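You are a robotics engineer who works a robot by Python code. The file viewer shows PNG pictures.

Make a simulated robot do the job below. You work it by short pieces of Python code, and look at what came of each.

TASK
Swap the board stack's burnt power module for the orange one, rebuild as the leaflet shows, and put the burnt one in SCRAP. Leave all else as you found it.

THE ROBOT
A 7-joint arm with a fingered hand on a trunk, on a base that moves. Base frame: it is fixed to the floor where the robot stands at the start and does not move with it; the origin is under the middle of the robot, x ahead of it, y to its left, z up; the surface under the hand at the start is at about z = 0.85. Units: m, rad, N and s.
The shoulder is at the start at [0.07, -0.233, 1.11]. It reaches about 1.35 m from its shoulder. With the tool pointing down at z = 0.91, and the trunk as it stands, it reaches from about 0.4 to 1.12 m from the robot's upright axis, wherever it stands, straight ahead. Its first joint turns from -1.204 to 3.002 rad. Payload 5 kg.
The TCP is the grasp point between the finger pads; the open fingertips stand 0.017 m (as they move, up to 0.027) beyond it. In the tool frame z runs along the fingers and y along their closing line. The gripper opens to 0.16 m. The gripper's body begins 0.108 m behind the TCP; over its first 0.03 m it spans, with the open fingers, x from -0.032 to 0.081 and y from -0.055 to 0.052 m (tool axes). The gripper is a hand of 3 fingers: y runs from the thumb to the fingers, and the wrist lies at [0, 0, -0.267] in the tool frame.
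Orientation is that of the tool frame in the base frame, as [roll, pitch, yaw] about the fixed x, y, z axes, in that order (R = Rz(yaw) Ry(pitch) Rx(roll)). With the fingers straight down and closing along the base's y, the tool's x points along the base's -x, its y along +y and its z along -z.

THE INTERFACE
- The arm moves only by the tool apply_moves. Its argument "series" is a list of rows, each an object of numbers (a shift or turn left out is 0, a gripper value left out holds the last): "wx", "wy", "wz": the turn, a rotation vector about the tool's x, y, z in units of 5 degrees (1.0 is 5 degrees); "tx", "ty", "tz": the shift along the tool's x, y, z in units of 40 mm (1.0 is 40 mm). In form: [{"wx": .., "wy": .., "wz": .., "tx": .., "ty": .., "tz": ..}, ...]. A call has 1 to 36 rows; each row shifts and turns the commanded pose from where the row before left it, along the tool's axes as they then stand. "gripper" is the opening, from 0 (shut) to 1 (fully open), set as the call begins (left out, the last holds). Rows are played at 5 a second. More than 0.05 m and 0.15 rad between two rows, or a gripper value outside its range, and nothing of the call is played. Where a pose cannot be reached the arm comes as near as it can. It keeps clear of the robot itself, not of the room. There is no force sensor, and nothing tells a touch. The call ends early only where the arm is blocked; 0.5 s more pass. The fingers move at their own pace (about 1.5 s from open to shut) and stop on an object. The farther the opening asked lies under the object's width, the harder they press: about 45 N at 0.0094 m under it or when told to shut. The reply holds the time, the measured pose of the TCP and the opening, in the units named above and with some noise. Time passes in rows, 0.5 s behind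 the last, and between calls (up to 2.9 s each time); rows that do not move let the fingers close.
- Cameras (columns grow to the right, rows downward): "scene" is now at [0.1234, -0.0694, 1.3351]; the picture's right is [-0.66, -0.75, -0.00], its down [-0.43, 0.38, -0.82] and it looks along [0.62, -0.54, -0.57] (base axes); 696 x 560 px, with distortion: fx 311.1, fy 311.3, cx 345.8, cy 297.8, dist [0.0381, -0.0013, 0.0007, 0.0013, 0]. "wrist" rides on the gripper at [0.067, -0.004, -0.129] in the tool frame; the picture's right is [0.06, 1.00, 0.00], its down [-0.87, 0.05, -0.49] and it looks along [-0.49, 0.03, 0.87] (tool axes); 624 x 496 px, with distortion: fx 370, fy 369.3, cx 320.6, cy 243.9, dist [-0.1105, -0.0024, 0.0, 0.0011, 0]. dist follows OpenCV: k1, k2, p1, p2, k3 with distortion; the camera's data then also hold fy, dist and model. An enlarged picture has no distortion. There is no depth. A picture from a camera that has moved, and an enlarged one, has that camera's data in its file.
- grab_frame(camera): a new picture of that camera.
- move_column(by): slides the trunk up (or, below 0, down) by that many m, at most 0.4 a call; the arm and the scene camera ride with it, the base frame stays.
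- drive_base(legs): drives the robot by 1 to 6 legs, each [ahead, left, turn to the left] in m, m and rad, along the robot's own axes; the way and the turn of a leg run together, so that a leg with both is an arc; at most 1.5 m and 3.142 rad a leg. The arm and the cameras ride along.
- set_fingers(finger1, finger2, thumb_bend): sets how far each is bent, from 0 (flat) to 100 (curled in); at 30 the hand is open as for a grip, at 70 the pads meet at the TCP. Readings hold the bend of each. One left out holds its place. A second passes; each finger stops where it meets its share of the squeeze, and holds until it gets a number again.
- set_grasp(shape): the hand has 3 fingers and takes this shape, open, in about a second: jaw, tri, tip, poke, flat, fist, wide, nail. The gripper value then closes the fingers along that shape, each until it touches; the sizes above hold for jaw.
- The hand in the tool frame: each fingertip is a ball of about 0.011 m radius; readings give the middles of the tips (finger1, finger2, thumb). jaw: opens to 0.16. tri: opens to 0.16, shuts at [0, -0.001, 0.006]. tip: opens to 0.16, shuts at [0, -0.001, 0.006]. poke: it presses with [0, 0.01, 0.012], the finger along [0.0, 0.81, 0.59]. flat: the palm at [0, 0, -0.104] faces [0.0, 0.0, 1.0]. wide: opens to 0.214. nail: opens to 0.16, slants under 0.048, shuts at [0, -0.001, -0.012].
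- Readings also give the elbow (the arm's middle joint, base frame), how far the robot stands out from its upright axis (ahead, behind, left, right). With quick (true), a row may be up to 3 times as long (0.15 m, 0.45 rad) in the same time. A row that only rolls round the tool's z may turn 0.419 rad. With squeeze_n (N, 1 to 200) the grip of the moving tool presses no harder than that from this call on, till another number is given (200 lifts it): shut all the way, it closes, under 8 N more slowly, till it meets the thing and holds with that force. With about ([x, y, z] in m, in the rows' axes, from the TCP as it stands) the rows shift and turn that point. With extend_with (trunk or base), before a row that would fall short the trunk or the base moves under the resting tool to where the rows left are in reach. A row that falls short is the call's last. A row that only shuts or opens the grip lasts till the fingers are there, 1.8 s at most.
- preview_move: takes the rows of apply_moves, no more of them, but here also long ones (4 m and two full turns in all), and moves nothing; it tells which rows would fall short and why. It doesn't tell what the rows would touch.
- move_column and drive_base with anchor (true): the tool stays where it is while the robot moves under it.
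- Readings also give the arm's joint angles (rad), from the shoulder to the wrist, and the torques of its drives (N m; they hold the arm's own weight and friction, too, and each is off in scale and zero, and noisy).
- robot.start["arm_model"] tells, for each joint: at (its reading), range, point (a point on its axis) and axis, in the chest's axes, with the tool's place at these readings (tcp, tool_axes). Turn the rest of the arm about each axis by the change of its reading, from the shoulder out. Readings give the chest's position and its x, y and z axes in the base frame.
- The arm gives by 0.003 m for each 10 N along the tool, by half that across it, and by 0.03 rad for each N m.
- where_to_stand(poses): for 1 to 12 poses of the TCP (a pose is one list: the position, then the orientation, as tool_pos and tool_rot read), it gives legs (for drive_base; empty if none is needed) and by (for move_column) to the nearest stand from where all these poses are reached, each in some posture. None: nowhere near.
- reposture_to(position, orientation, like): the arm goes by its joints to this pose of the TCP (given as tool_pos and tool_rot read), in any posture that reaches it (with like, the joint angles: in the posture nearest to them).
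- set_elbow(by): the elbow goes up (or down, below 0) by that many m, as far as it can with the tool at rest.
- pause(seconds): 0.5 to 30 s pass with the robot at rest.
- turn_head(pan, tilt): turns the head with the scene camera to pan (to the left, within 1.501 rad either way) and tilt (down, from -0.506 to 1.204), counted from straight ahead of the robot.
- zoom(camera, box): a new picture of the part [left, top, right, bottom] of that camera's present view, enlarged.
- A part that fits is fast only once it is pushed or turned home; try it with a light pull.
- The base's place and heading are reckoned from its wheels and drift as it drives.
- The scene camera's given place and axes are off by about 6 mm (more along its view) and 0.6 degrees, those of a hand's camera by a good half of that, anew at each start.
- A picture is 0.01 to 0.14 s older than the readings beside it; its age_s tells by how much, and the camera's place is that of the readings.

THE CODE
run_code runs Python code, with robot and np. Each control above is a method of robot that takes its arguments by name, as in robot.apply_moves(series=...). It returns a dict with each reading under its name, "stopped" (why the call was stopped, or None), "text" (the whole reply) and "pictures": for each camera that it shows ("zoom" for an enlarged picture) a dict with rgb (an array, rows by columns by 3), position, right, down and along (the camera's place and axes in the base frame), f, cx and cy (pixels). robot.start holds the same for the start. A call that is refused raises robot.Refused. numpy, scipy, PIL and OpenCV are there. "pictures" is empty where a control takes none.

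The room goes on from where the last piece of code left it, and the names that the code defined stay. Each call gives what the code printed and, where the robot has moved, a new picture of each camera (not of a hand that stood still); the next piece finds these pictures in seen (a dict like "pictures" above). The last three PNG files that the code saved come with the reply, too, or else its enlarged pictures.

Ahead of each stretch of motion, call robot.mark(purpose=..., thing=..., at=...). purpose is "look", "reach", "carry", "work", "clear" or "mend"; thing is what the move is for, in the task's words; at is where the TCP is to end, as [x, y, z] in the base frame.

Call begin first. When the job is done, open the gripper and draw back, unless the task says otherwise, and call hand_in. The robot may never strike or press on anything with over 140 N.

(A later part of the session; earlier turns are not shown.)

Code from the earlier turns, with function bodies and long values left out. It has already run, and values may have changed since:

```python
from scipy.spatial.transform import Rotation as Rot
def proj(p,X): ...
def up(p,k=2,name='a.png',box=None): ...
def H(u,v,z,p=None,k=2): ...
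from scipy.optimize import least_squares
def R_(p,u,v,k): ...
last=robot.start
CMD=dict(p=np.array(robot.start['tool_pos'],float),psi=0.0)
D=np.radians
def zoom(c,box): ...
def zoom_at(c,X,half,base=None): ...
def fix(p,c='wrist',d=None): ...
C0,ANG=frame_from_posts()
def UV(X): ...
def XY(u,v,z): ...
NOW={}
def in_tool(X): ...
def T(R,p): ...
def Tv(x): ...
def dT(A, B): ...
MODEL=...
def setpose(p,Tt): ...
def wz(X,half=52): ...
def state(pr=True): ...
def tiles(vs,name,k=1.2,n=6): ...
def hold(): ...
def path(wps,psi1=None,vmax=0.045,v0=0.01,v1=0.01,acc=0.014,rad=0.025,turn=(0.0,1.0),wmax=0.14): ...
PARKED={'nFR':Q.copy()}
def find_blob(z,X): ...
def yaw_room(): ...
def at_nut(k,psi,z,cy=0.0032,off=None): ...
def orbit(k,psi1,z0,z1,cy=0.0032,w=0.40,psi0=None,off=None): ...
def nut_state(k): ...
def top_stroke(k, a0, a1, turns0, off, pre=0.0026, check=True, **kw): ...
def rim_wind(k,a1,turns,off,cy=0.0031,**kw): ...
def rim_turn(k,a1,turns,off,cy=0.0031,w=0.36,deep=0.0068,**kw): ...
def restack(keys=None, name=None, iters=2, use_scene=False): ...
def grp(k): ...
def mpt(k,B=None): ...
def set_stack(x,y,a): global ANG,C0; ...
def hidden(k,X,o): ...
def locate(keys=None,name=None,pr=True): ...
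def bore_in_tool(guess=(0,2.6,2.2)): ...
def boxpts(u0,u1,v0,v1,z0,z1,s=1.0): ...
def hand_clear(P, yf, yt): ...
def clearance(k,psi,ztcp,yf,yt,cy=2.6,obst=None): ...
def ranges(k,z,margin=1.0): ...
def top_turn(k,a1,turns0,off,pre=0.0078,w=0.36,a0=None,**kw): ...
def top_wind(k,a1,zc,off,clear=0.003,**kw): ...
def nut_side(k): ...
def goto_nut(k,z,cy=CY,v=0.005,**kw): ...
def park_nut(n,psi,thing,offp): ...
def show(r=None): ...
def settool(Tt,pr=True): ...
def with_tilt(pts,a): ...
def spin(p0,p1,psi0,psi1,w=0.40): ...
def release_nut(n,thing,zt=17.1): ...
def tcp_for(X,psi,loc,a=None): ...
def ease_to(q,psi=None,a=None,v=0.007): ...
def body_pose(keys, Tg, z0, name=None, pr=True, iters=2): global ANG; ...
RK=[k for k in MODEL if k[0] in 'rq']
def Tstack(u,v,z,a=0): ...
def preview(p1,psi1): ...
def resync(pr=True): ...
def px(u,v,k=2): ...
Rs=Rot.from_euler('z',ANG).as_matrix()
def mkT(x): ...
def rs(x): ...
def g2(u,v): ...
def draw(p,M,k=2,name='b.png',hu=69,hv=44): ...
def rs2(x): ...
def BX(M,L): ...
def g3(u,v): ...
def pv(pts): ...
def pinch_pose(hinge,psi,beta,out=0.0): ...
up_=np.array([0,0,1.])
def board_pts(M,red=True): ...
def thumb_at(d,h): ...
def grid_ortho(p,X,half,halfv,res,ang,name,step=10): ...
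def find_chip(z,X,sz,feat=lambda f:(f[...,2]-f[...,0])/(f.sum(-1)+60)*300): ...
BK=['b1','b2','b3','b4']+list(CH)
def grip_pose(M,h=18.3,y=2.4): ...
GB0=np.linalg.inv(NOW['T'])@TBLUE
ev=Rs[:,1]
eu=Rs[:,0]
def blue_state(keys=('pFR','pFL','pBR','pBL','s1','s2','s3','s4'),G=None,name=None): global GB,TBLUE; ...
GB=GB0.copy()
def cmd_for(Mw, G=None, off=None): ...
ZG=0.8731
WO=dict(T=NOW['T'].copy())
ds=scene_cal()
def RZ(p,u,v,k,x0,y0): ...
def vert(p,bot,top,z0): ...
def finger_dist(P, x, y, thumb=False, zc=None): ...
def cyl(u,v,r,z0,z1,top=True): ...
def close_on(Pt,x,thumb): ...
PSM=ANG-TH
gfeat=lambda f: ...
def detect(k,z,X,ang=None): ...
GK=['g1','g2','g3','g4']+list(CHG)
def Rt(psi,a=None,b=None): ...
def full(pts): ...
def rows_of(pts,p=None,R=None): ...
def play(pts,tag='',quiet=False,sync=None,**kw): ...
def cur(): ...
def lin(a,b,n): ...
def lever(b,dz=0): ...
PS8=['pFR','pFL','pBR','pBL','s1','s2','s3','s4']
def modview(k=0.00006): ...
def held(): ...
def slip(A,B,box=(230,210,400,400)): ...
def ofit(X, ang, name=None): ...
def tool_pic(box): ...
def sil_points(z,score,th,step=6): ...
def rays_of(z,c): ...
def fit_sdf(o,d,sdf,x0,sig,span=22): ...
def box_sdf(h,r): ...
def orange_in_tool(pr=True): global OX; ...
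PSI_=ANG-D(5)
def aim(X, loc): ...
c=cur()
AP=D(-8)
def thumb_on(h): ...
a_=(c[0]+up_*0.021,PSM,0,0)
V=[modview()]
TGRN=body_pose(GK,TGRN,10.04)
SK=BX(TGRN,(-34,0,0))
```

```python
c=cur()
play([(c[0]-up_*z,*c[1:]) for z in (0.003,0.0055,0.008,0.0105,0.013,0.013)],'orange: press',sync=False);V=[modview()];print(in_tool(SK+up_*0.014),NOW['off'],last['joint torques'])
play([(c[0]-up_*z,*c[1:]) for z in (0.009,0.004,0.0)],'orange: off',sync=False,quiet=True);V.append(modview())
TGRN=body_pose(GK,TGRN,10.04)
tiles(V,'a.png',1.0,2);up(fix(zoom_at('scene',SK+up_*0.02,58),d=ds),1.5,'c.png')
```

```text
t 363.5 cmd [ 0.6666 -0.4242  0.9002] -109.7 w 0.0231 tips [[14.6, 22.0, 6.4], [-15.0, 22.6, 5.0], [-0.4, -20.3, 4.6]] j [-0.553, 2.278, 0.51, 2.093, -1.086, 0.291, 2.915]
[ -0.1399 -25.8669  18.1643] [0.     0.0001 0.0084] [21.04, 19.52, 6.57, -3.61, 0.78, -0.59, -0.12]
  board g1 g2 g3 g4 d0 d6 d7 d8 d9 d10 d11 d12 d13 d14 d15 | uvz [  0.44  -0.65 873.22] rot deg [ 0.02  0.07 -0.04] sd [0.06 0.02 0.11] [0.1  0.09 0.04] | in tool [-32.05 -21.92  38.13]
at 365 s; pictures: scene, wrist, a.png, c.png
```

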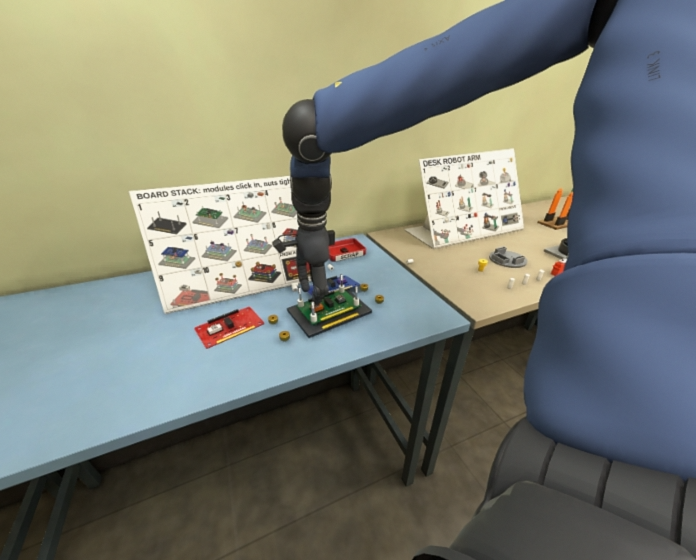

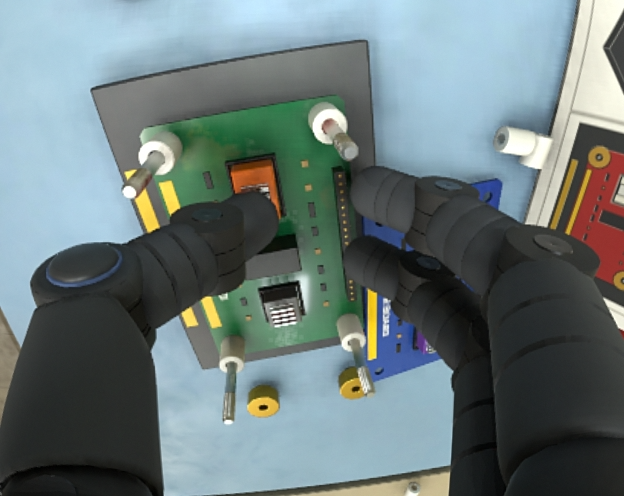

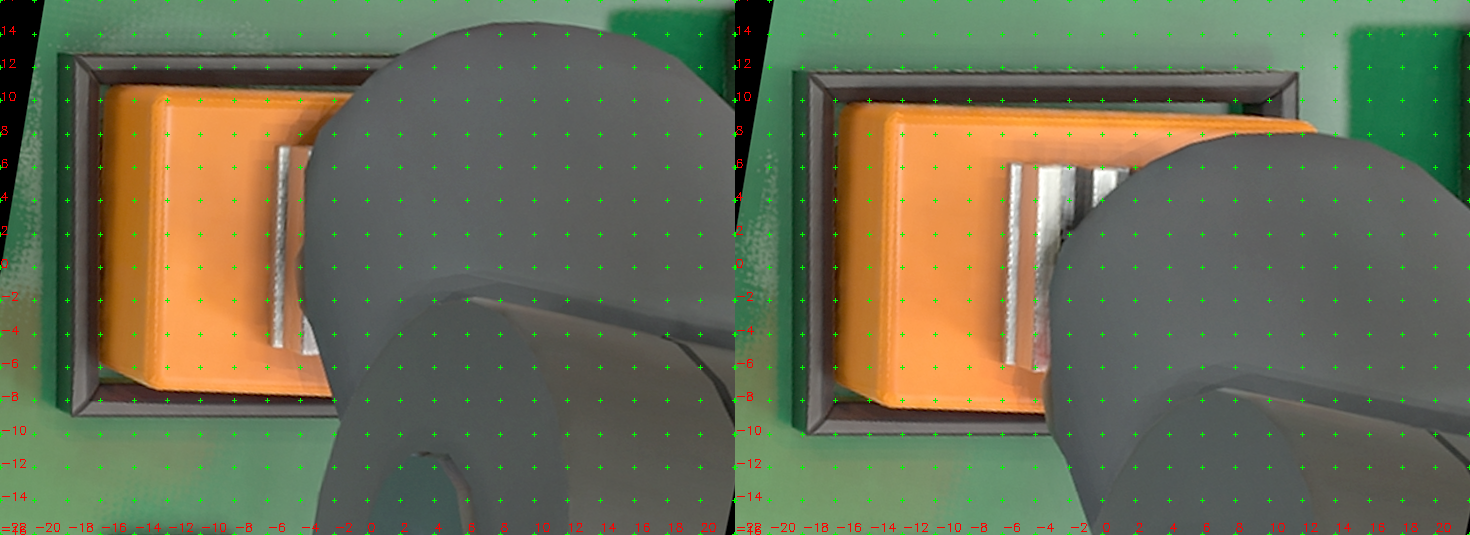

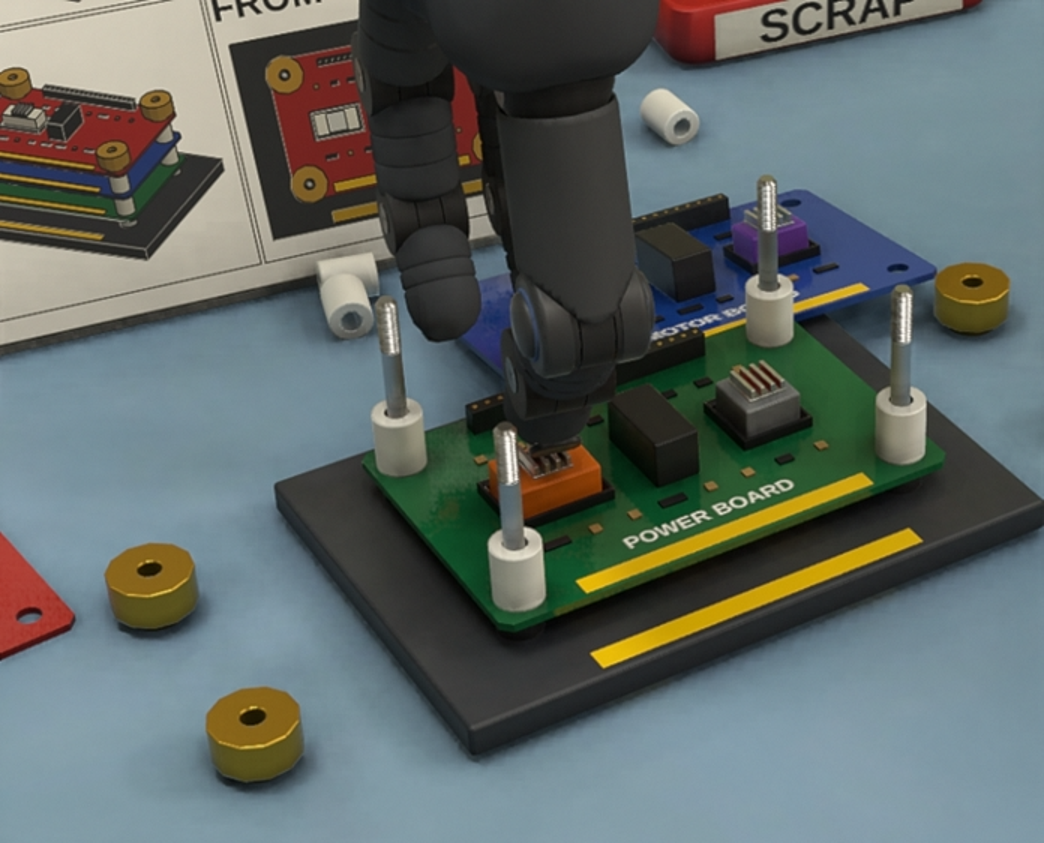

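```python
MC=BX(TGRN,(-34,0,0));MC[2]=ZG+0.0002
robot.mark(purpose='work',thing='orange module: light pull',at=(MC+up_*0.021).tolist())
off=np.array([-0.0002,0.0001,0.0012])
q=tcp_for(MC-eu*0.0008,PSM,(0,0.3,0),0);c=cur()
a_=(q+up_*0.037-off,PSM,0,0)
play(lin(c,a_,4)+lin(a_,(q+up_*0.022-off,PSM,0,0),3),'orange: regrip',sync=False,gripper=0.0262/0.16,quiet=True);V=[modview()];print(in_tool(MC))
play(ease_to(q+up_*0.0165-NOW['off'],PSM,v=0.003),'orange: touch',sync=False,quiet=True)
play(hold()*2,'orange: close',gripper=0.0,squeeze_n=8);V.append(modview());print(in_tool(MC))
c=CMD['p'].copy()
play([(c+up_*z,PSM) for z in (0.002,0.004,0.0058)],'orange: pull',sync=False);V.append(modview());print(in_tool(MC))
TG2=body_pose(GK,TGRN,10.04,iters=3)
tiles(V,'a.png',1.0,2);up(fix(zoom_at('scene',MC+up_*0.015,58),d=ds),1.5,'c.png')
```

```text
[-0.167  -0.4701 20.5725]
t 368.2 cmd [ 0.6443 -0.4143  0.89  ] -109.7 w 0.0171 tips [[15.4, 16.0, 6.1], [-15.5, 19.4, 6.7], [0.3, -20.4, 4.9]] j [-0.585, 2.292, 0.508, 2.075, -1.094, 0.398, 2.906]
[-1.2722 -0.0482 18.2464]
t 369.3 cmd [ 0.6443 -0.4143  0.8958] -109.7 w 0.0143 tips [[15.3, 14.8, 5.6], [-15.2, 16.6, 6.1], [-1.2, -17.5, 2.7]] j [-0.576, 2.292, 0.51, 2.077, -1.1, 0.407, 2.906]
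[-1.2812  0.6687 22.8236]
  board g1 g2 g3 g4 d3 d4 d5 d6 d7 d14 d15 | uvz [  0.06  -0.79 875.22] rot deg [ 2.76  0.06 -0.03] sd [0.11 0.07 0.19] [0.12 0.15 0.08] | in tool [-34.31   6.94  20.86]
at 369 s; pictures: scene, wrist, a.png, c.png
```

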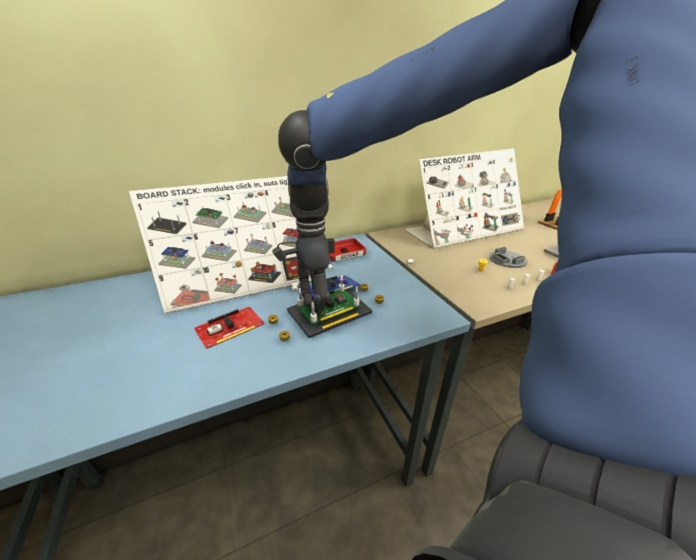

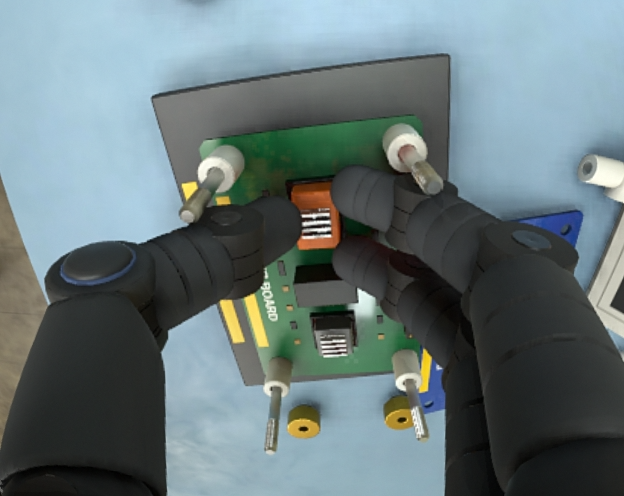

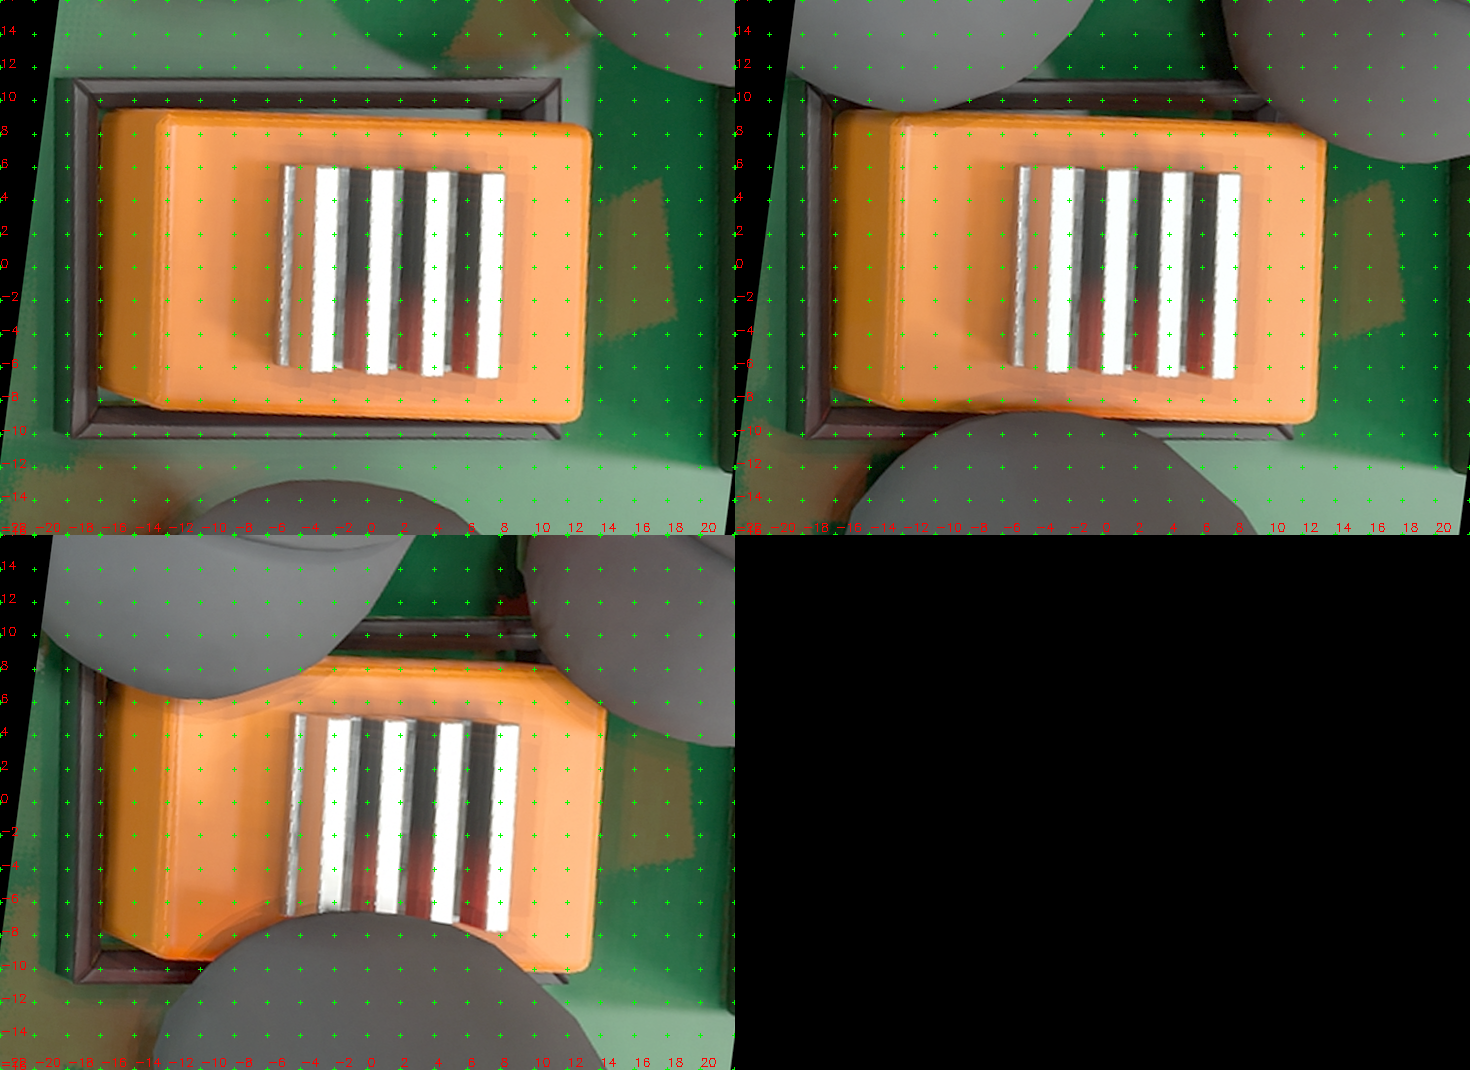

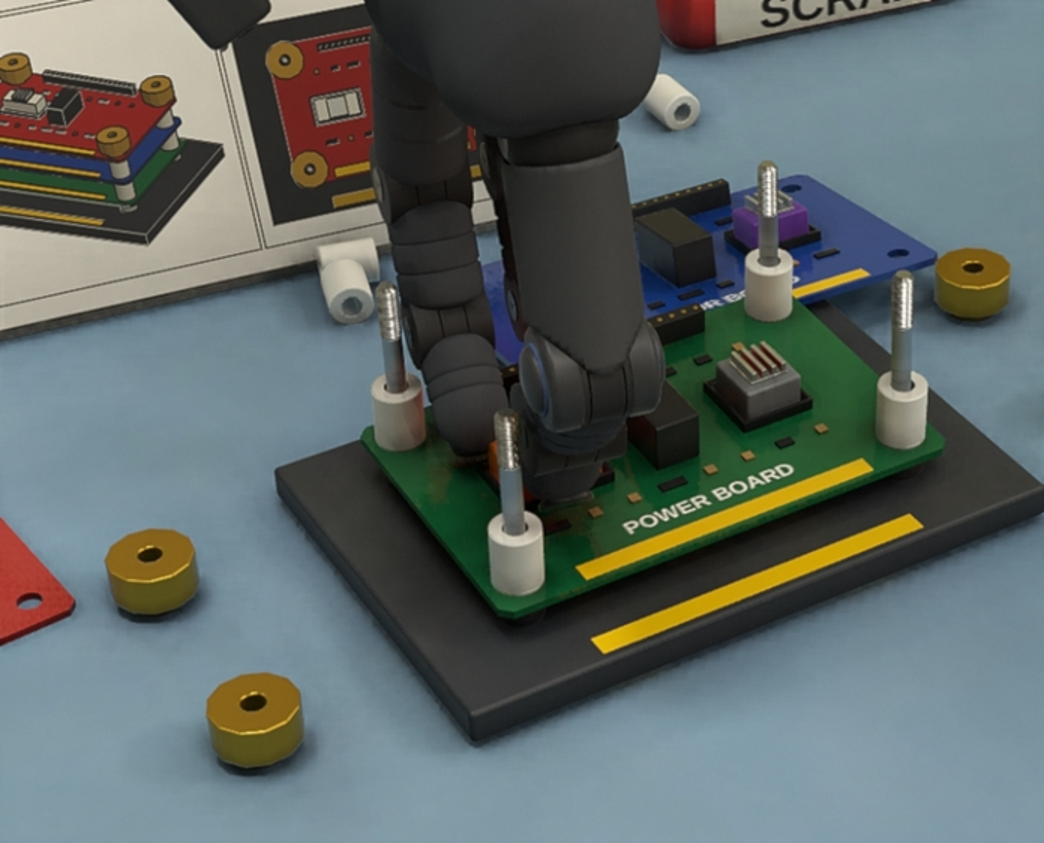

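```python
c=CMD['p'].copy();q=c-up_*0.0062
play([(c-up_*0.003,PSM),(q,PSM),(q,PSM+D(1)),(q,PSM+D(2.2)),(q,PSM+D(3.2))],'orange: twist',sync=False)
state(False);locate(PS8,pr=False);TGRN=body_pose(GK,TGRN,10.04,iters=3);V=[modview()];print(in_tool(BX(TGRN,(-34,0,0))))
robot.mark(purpose='clear',thing='orange module',at=(q+up_*0.022).tolist())
play(hold()+[(q+up_*z,PSM+D(3.2)) for z in (0.003,0.010,0.022)],'orange: let go 2',sync=False,gripper=0.025/0.16,squeeze_n=30)
state(False);locate(PS8,pr=False);TGRN=body_pose(GK,TGRN,10.04,iters=3);V.append(modview())
tiles(V,'a.png',1.0,2)
```

```text
t 370.6 cmd [ 0.6443 -0.4143  0.8896] -106.5 w 0.0123 tips [[14.9, 12.9, 6.4], [-15.2, 14.3, 5.9], [0.2, -18.2, 3.1]] j [-0.581, 2.293, 0.504, 2.072, -1.091, 0.405, 2.85]
  board g1 g2 g3 g4 d4 d5 d6 d7 d14 d15 | uvz [  0.01  -0.82 873.14] rot deg [ 0.08 -0.03  0.02] sd [0.11 0.07 0.2 ] [0.13 0.17 0.08] | in tool [-34.56   3.77  20.79]
[-0.9679 -0.9955 21.0011]
t 372.5 cmd [ 0.6443 -0.4143  0.9116] -106.5 w 0.0254 tips [[14.7, 21.5, 6.2], [-14.8, 22.1, 5.7], [0.4, -24.1, 4.5]] j [-0.552, 2.297, 0.506, 2.072, -1.108, 0.431, 2.845]
  board g1 g2 g3 g4 d0 d4 d5 d6 d7 d14 d15 | uvz [ -0.03  -0.8  873.28] rot deg [0.07 0.05 0.  ] sd [0.11 0.05 0.22] [0.13 0.17 0.06] | in tool [-33.97   5.53  38.06]
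at 372 s; pictures: scene, wrist, a.png
```

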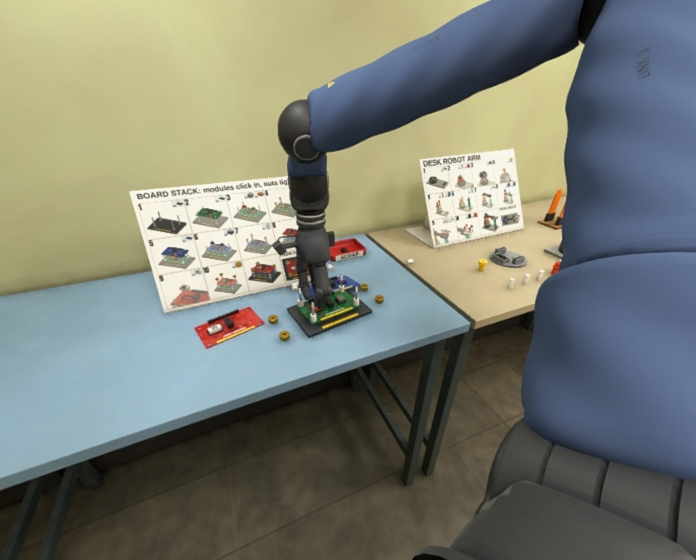

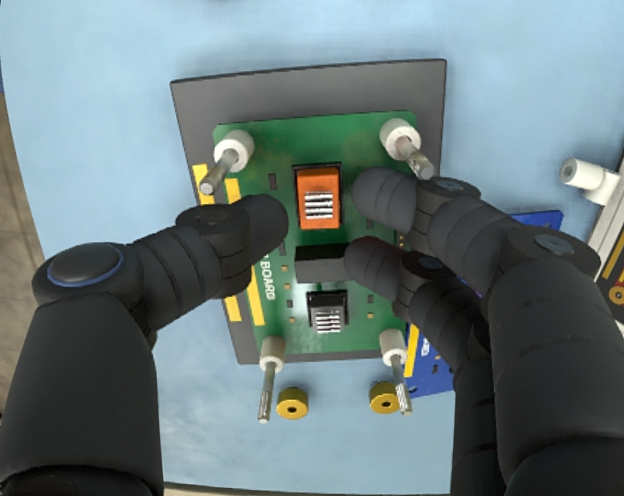

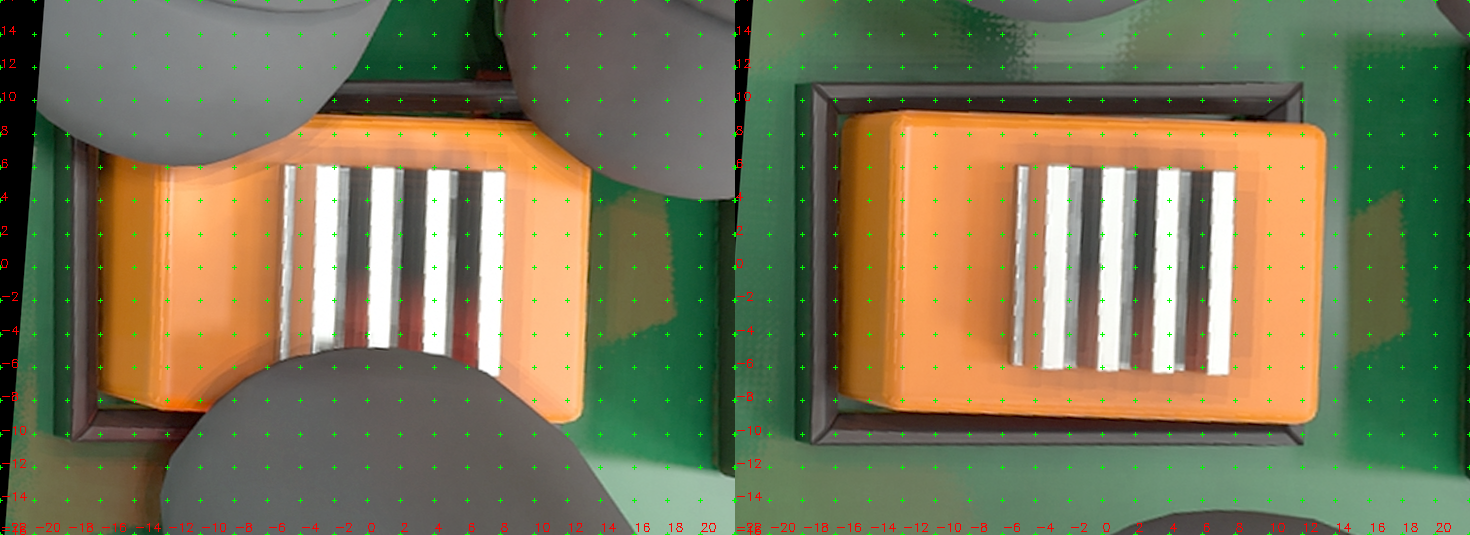

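```python
import inspect
s=robot.grab_frame(camera='scene')['pictures']['scene']
up(s,1.6,'a.png')
z=zoom('scene',[230,215,420,368]);up(z,1.5,'b.png')
w=robot.grab_frame(camera='wrist')['pictures']['wrist'];up(w,1.5,'c.png')
print({k:np.round(MODEL[k],2) for k in BK},{k:np.round(MODEL[k],2) for k in RK})
```

```text
{'b1': array([ 45.  , -43.5 ,  30.04]), 'b2': array([-45.  , -43.5 ,  30.04]), 'b3': array([-45.  , -37.5 ,  30.04]), 'b4': array([ 45.  , -37.5 ,  30.04]), 'c0': array([-42. , -21. ,  30.5]), 'c1': array([-18. , -21. ,  30.5]), 'c2': array([ -6. , -21. ,  30.5]), 'c3': array([  6. , -21. ,  30.5]), 'c4': array([ 18. , -21. ,  30.5]), 'c5': array([ 42. , -21. ,  30.5]), 'c6': array([-42. ,  24. ,  30.5]), 'c7': array([-18. ,  24. ,  30.5]), 'c8': array([-6. , 24. , 30.5]), 'c9': array([ 6. , 24. , 30.5]), 'c10': array([18. , 24. , 30.5]), 'c11': array([30. , 24. , 30.5]), 'c12': array([42. , 24. , 30.5]), 'c20': array([-30. , -21. ,  30.5]), 'c21': array([-30. ,  24. ,  30.5]), 'c22': array([ 30. , -21. ,  30.5])} {'r1': array([ 45.  , -43.5 ,  50.04]), 'r2': array([-45.  , -43.5 ,  50.04]), 'r3': array([-45.  , -37.5 ,  50.04]), 'r4': array([ 45.  , -37.5 ,  50.04]), 'q0': array([ 42.  , -21.  ,  50.55]), 'q1': array([ 18.  , -21.  ,  50.55]), 'q2': array([-30.  , -21.  ,  50.55]), 'q3': array([42.  , 24.  , 50.55]), 'q4': array([30.  , 24.  , 50.55]), 'q5': array([ 6.  , 24.  , 50.55]), 'q6': array([-6.  , 24.  , 50.55]), 'q7': array([-42.  ,  24.  ,  50.55])}
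at 372 s; pictures: a.png, b.png, c.png
```

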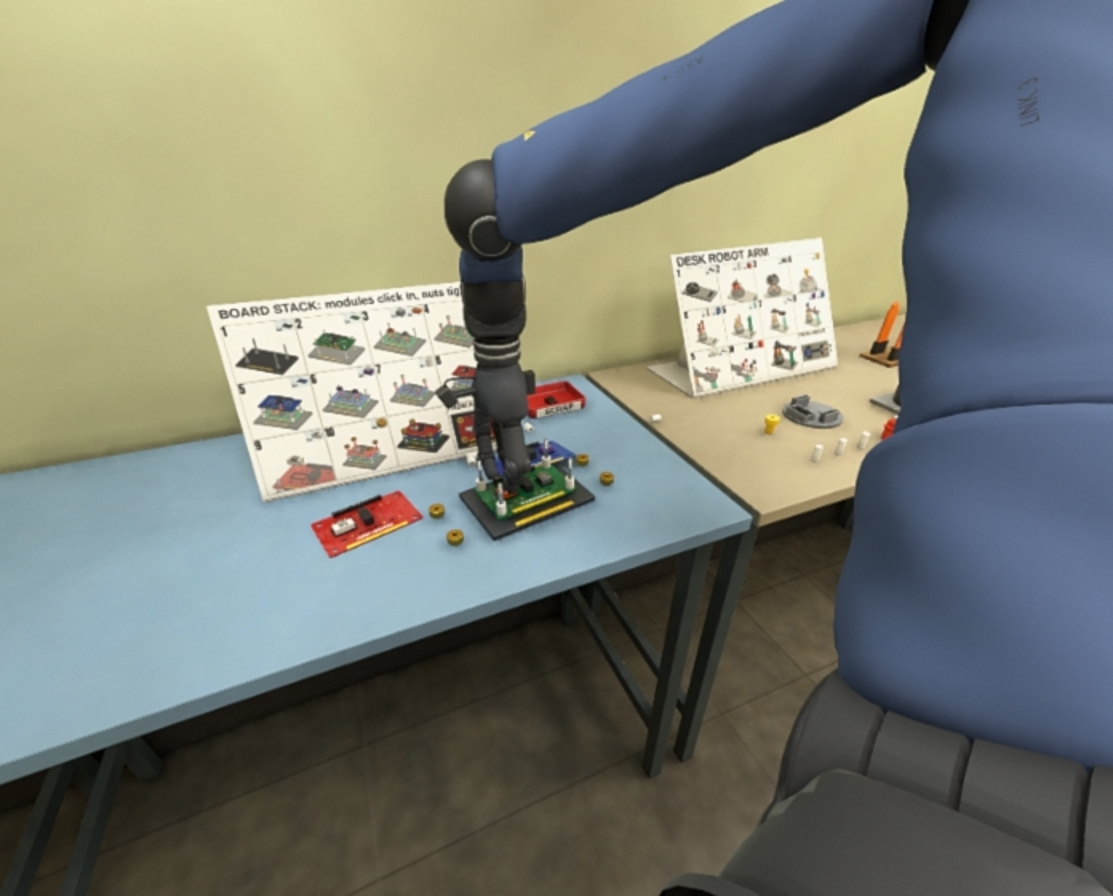

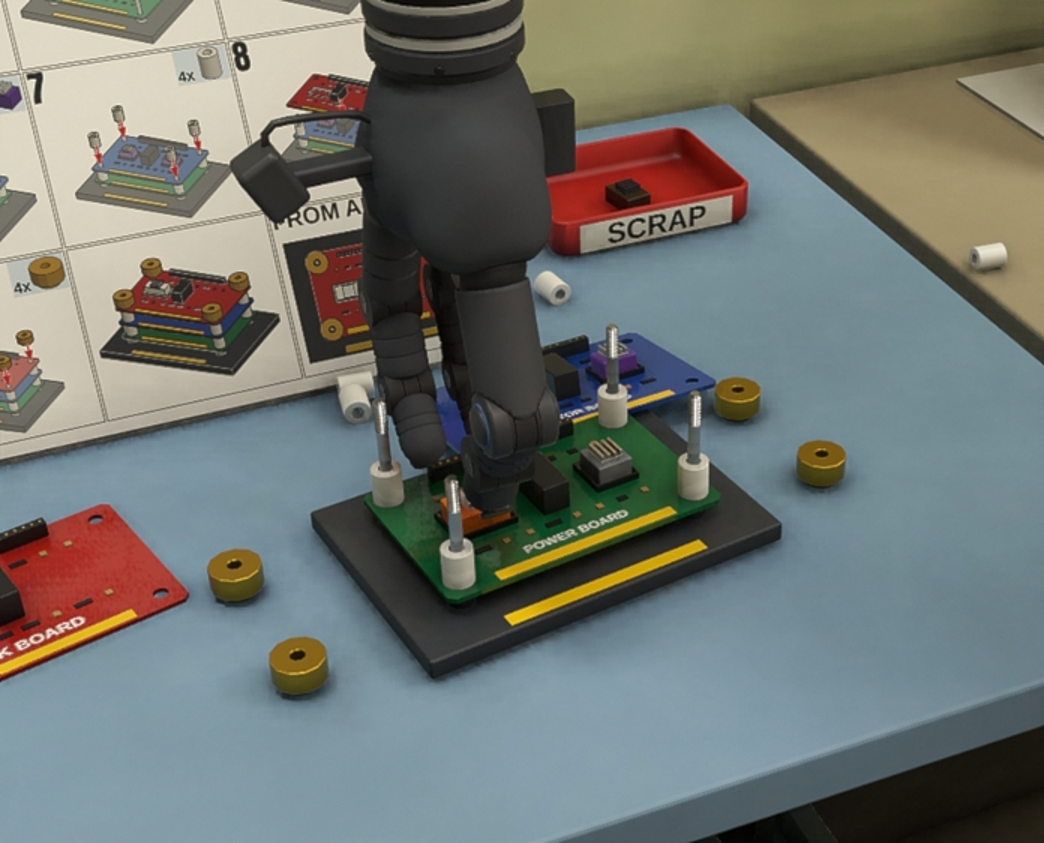

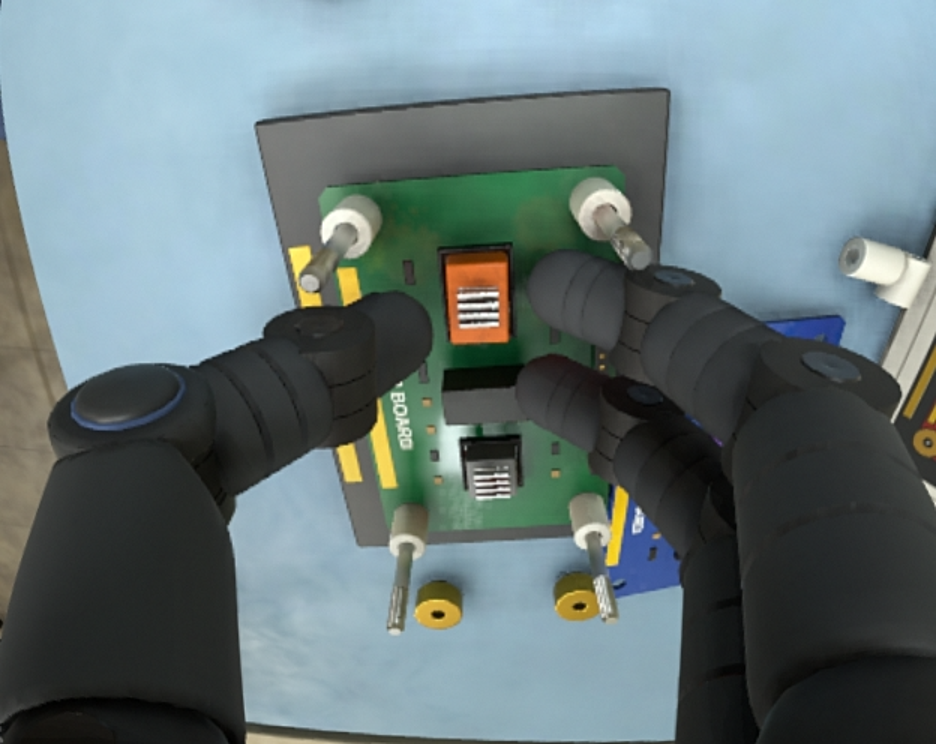

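```python
print(type(WO['blue']), WO['blue'].keys() if isinstance(WO['blue'],dict) else '')
up(WO['blue'],1.6,'a.png')
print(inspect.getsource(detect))
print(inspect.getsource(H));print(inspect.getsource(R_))
print(np.round(dT(GB,GB0),4), GB.round(4))
```

```text
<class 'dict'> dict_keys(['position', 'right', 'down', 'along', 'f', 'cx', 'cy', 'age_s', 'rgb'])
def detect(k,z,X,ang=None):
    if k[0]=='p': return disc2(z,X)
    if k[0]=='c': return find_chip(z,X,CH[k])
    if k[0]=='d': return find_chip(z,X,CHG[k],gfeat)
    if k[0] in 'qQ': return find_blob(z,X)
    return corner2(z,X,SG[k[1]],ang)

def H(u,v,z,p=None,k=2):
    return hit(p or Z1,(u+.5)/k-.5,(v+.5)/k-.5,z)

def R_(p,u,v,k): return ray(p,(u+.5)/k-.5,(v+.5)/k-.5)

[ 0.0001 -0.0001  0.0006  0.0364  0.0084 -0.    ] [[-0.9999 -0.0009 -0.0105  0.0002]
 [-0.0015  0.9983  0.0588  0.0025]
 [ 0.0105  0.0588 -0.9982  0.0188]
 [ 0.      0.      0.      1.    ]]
at 372 s; pictures: a.png
```

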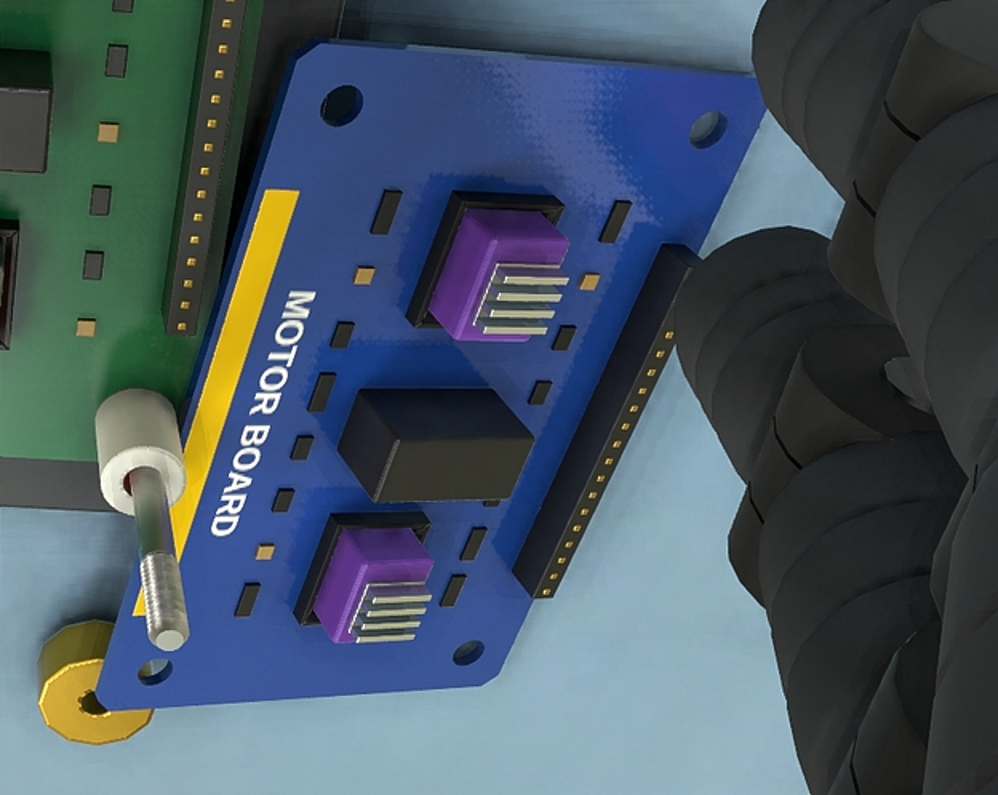

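```python
p=WO['blue']
L=np.array([[-60,-35,0],[-60,35,0],[60,-35,0],[60,35,0],[-45,-43.5,0],[-45,-37.5,0],[45,-43.5,0]])/1000
px=(np.array([[341,105],[708,129],[153,671],[468,652],[265,190],[299,191],[134,614]])+.5)/1.6-.5
T0_=T(Rs,XY(0.055,0.095,0.862))
f=least_squares(lambda x:(proj(p,((T0_@Tv(x))@np.c_[L,np.ones(len(L))].T).T[:,:3])-px).ravel(),np.zeros(6),x_scale=0.001)
TBL=T0_@Tv(f.x);print(f.fun.round(2));print(UV(TBL[:3,3]),np.degrees(Rot.from_matrix(Rs.T@TBL[:3,:3]).as_rotvec()))
for c in [(-70,-45,-2.5),(70,-45,-2.5),(70,45,-2.5),(-70,45,-2.5),(0,0,15)]: print(c,UV(BX(TBL,c)).round(1))
print({k:UV(np.append(v[:2],0.86)).round(1) for k,v in PARKED.items()})
```

```text
[ 0.07  0.7  -0.07  0.22  1.07 -0.04  0.15 -0.29  0.07 -0.65  0.05 -0.34 -1.3   0.39]
[ 62.1528  85.3886 864.8018] [-15.2097   1.0843  -6.8476]
(-70, -45, -2.5) [-12.6  50.1 874.4]
(70, -45, -2.5) [126.4  33.2 874. ]
(70, 45, -2.5) [136.7 119.4 850.4]
(-70, 45, -2.5) [ -2.2 136.3 850.8]
(0, 0, 15) [ 62.7  89.3 879.3]
{'nFR': array([134.7, -32.2, 860. ]), 'nBR': array([136.2,  36.3, 860. ]), 'nFL': array([-133.5,  -35.6,  860. ]), 'nBL': array([-132.2,   36.9,  860. ])}
at 372 s; pictures: none, as the robot has not moved
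```

```python
def ang_of(R):
    # (psi,tilt,roll) with Rt(psi,tilt,roll)=R
    f=least_squares(lambda x:Rot.from_matrix(Rt(*x).T@R).as_rotvec(),np.array([np.arctan2(-R[1,0],-R[0,0]) if abs(R[2,0])<0.7 else np.arctan2(-R[0,1],R[1,1]),0,np.arcsin(np.clip(R[2,0],-1,1))]))
    return tuple(f.x)
RE=np.array([[0,-1,0],[-1,0,0],[0,0,-1.]]).T   # tool axes in the board's frame (columns)
def edge_pose(M,v0=-12,zc=-2.2,u0=0.0):
    R=M[:3,:3]@RE;p=BX(M,(u0,v0,zc))-R@np.array([0,-0.0005,0.0055]);return (p,*ang_of(R))
g=edge_pose(TBL);print(g[0],np.degrees(g[1:]))
for L in [(-87,-27,-2.2),(-87,3,-2.2),(88,-12,-2.2)]: print(UV(BX(TBL,L)).round(1))
hov=(g[0]-Rt(*g[1:])[:,2]*0.085,*g[1:]);print(hov[0])
a=(CMD['p']+[0,0,0.05],CMD['psi'],0,0)
print(pv(lin(cur(),a,2)+lin(a,hov,13)+lin(hov,g,3)))
Tp=T(Rs,XY(0,0,0.8932));gp=edge_pose(Tp);gp2=(gp[0]+[0,0,0.05],*gp[1:])
print(pv(lin(cur(),a,2)+lin(a,hov,13)+lin(hov,gp2,4)+lin(gp2,gp,2)))
state()
im=grid_ortho(setpose(NOW['w'],NOW['T']),XY(0,0.0,0.8628),0.12,0.1,0.00025,ANG,'a.png')
print(last['fingertips'],last['joints'] if 'joints' in last else last.keys())
```

```text
[ 0.7053 -0.5203  0.8711] [-15.5768  -0.1726  15.2382]
[-27.4  69.4 870. ]
[-23.9  98.2 862.1]
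[148.1  62.7 865.6]
[ 0.7267 -0.5266  0.9532]
every row is in reach
every row is in reach
  TCP [ 0.6453 -0.4148  0.9114] off [ 1.  -0.4 -0.2  2.8 -3.3 -2. ]
[[0.0147, 0.0215, 0.0062], [-0.0148, 0.0221, 0.0057], [0.0004, -0.0241, 0.0045]] dict_keys(['stopped', 'text', 't', 'tool_pos', 'tool_rot', 'grip_width', 'shape', 'bend', 'fingertips', 'joint angles', 'joint torques', 'elbow', "joints allow a turn about the tool's z of", 'trunk travel left (down, up)', 'robot x, y, heading', 'stands out', 'chest position', 'chest axes', 'head pan, tilt', 'pictures'])
at 372 s; pictures: scene, wrist, a.png
```

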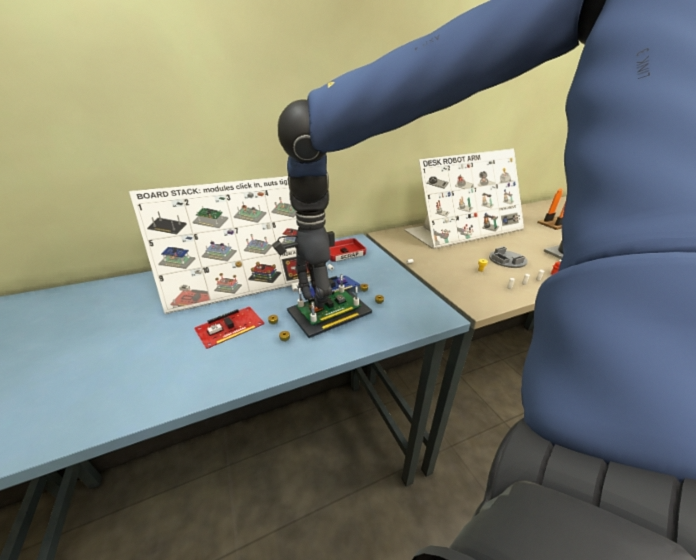

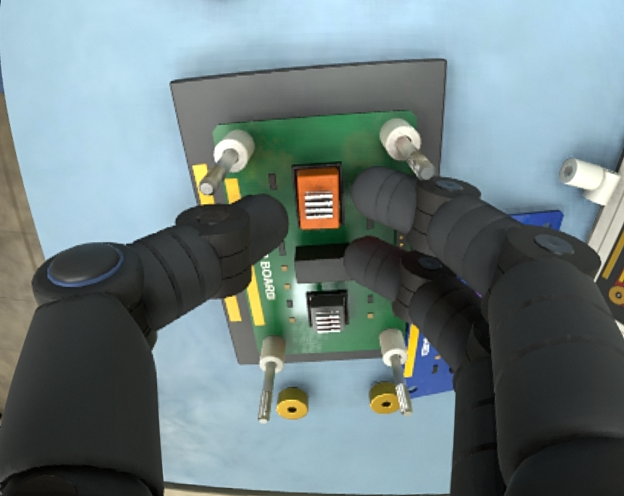

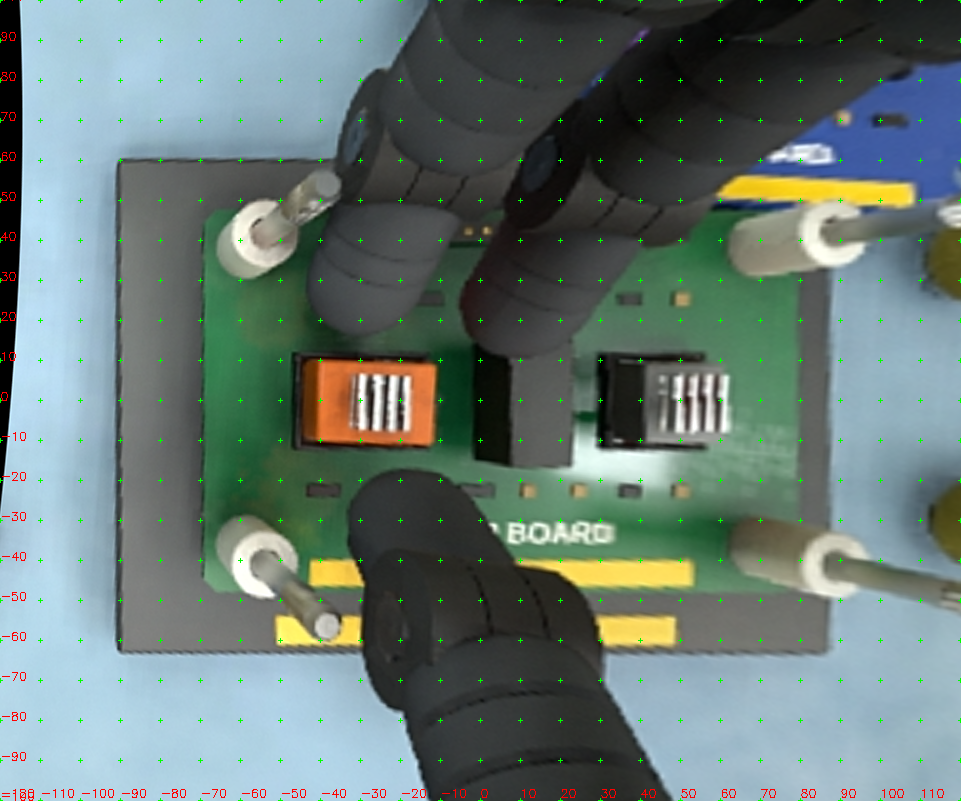

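```python
g=edge_pose(TBL,-11,-1.5)
robot.mark(purpose='reach',thing='blue board',at=[float(x) for x in g[0]])
p0=CMD['p'].copy()
play([(p0+[0,0,0.012],CMD['psi']),(p0+[0,0,0.032],CMD['psi']),(p0+[0,0,0.052],CMD['psi']+0.03)],'rise',quiet=True)
hov=(g[0]-Rt(*g[1:])[:,2]*0.045,*g[1:])
mid=g[0]-Rt(*g[1:])[:,2]*0.095
pts=path([mid,hov[0]],g[1],vmax=0.03,v0=0.01,v1=0.006,rad=0.012,turn=(0,0.72),wmax=0.135)
n=len(pts);pts=[(e[0],e[1],g[2]*min(1,(i+1)/(n-3)),g[3]*min(1,(i+1)/(n-3))) for i,e in enumerate(pts)]
for e in pts: print(UV(e[0]).round(0),np.degrees(e[1:]).round(1))
play(pts,'to blue',gripper=0.154/0.16,squeeze_n=30)
state();locate(['pFR','pFL','pBR','pBL','s1','s2','s3','s4'])
TBL=body_pose(BK,TBL,30.04,'a.png');print(last['fingertips'])
```

```text
[-27.   7. 964.] [-97.1  -0.    1.4]
[-19.  15. 964.] [-89.4  -0.    2.8]
[-11.  24. 964.] [-81.7  -0.    4.2]
[ -3.  32. 963.] [-74.   -0.1   5.5]
[  5.  40. 963.] [-66.3  -0.1   6.9]
[ 13.  49. 963.] [-58.6  -0.1   8.3]
[ 21.  57. 963.] [-50.8  -0.1   9.7]
[ 29.  65. 963.] [-43.1  -0.1  11.1]
[ 38.  74. 963.] [-35.4  -0.1  12.5]
[ 46.  82. 963.] [-27.7  -0.2  13.9]
[ 54.  90. 963.] [-20.   -0.2  15.2]
[ 63.  98. 953.] [-15.6  -0.2  15.2]
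[ 63.  91. 927.] [-15.6  -0.2  15.2]
[ 62.  88. 915.] [-15.6  -0.2  15.2]
t 376.7 cmd [ 0.7177 -0.5239  0.915 ] -15.6 w 0.1537 tips [[15.0, 86.8, 6.0], [-15.2, 87.8, 5.9], [0.3, -88.9, 5.7]] j [-0.705, 2.447, 0.365, 1.592, -1.213, 0.815, 0.815]
  TCP [ 0.7175 -0.5244  0.9152] off [-0.2 -0.4  0.2  0.4 -1.6 -1.6]
  feats pBR (0 dropped) max 0.01 shift [-0.0965 -1.5488 -0.0214  0.0207 -0.0057  0.5127] {'r': [-0.6, -0.8, 0.2], 'b': [-0.3, -0.3, 1.7], 'g': [0.1, -0.2, 2.7]}
  TCP [ 0.7174 -0.5259  0.9151] off [-0.3 -2.   0.2  0.4 -1.6 -1.1]
  board b1 b2 b3 b4 c0 c1 c2 c3 c4 c5 c6 c7 c8 c9 c10 c11 c12 c20 c21 c22 | uvz [ 60.52  91.25 861.02] rot deg [-9.97  0.24 -2.71] sd [0.02 0.04 0.09] [0.13 0.15 0.04] | in tool [-17.16   3.75  51.43]
[[0.015, 0.0868, 0.006], [-0.0152, 0.0878, 0.0059], [0.0003, -0.0889, 0.0057]]
at 377 s; pictures: scene, wrist, a.png
```

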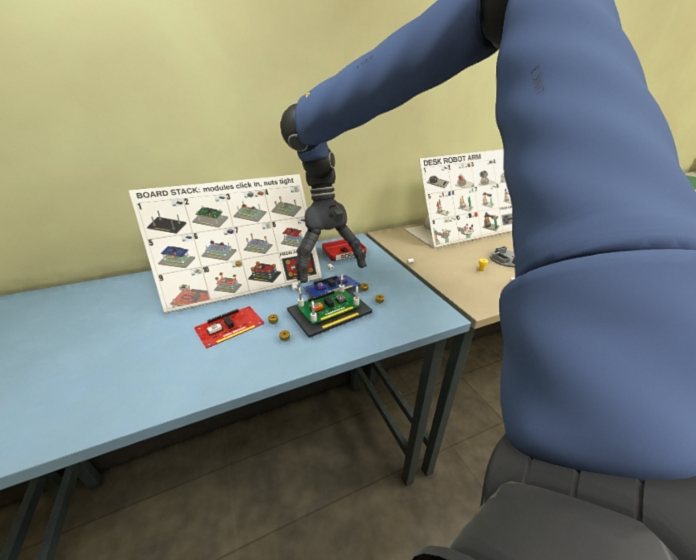

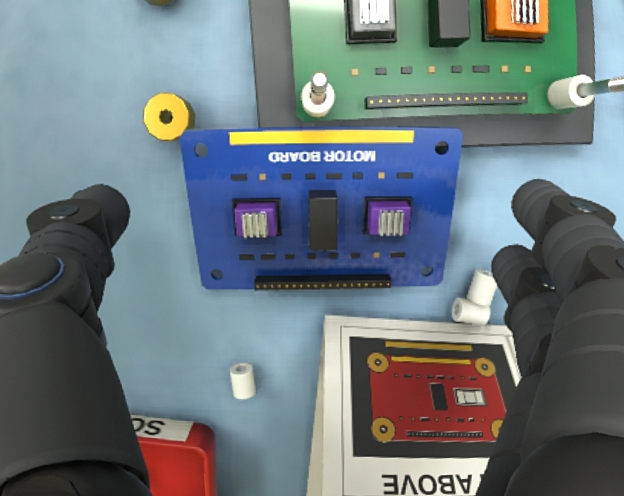

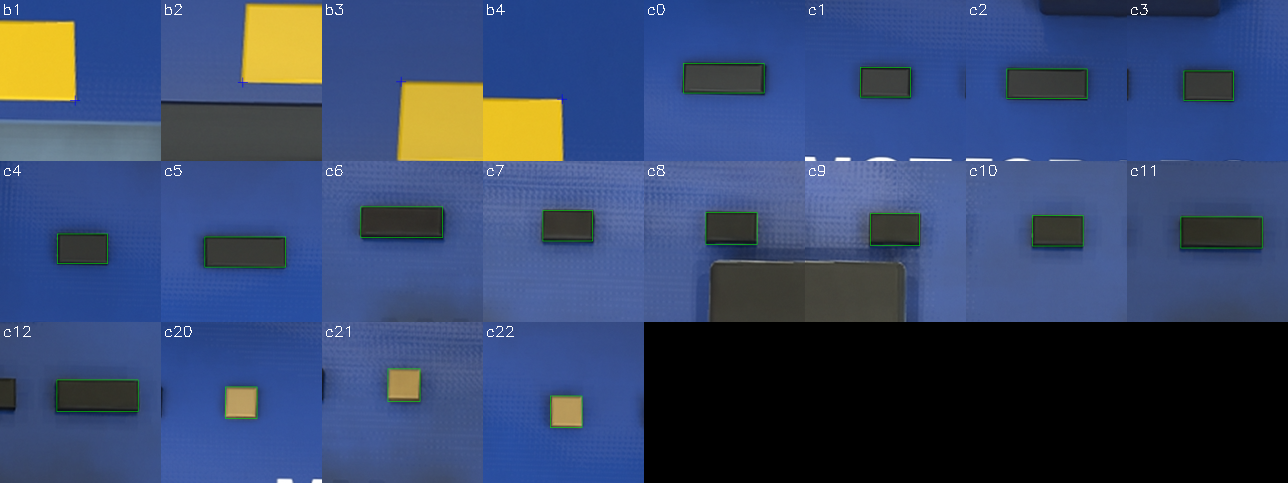

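```python
z=wz(XY(-0.015,0.075,0.8628),90)
grid_ortho(z,XY(-0.015,0.075,0.8628),0.035,0.03,0.00008,ANG,'a.png',5)
z=zoom('scene',[285,205,385,290]);up(z,1.4,'b.png')
for L in [(-70,-45,-2.5),(70,-45,-2.5),(70,45,-2.5),(-70,45,-2.5)]: print(L,UV(BX(TBL,L)).round(1))
```

```text
(-70, -45, -2.5) [-11.5  49.9 866.4]
(70, -45, -2.5) [128.3  43.2 866.3]
(70, 45, -2.5) [132.5 131.8 850.8]
(-70, 45, -2.5) [ -7.3 138.4 850.8]
at 377 s; pictures: a.png, b.png
```

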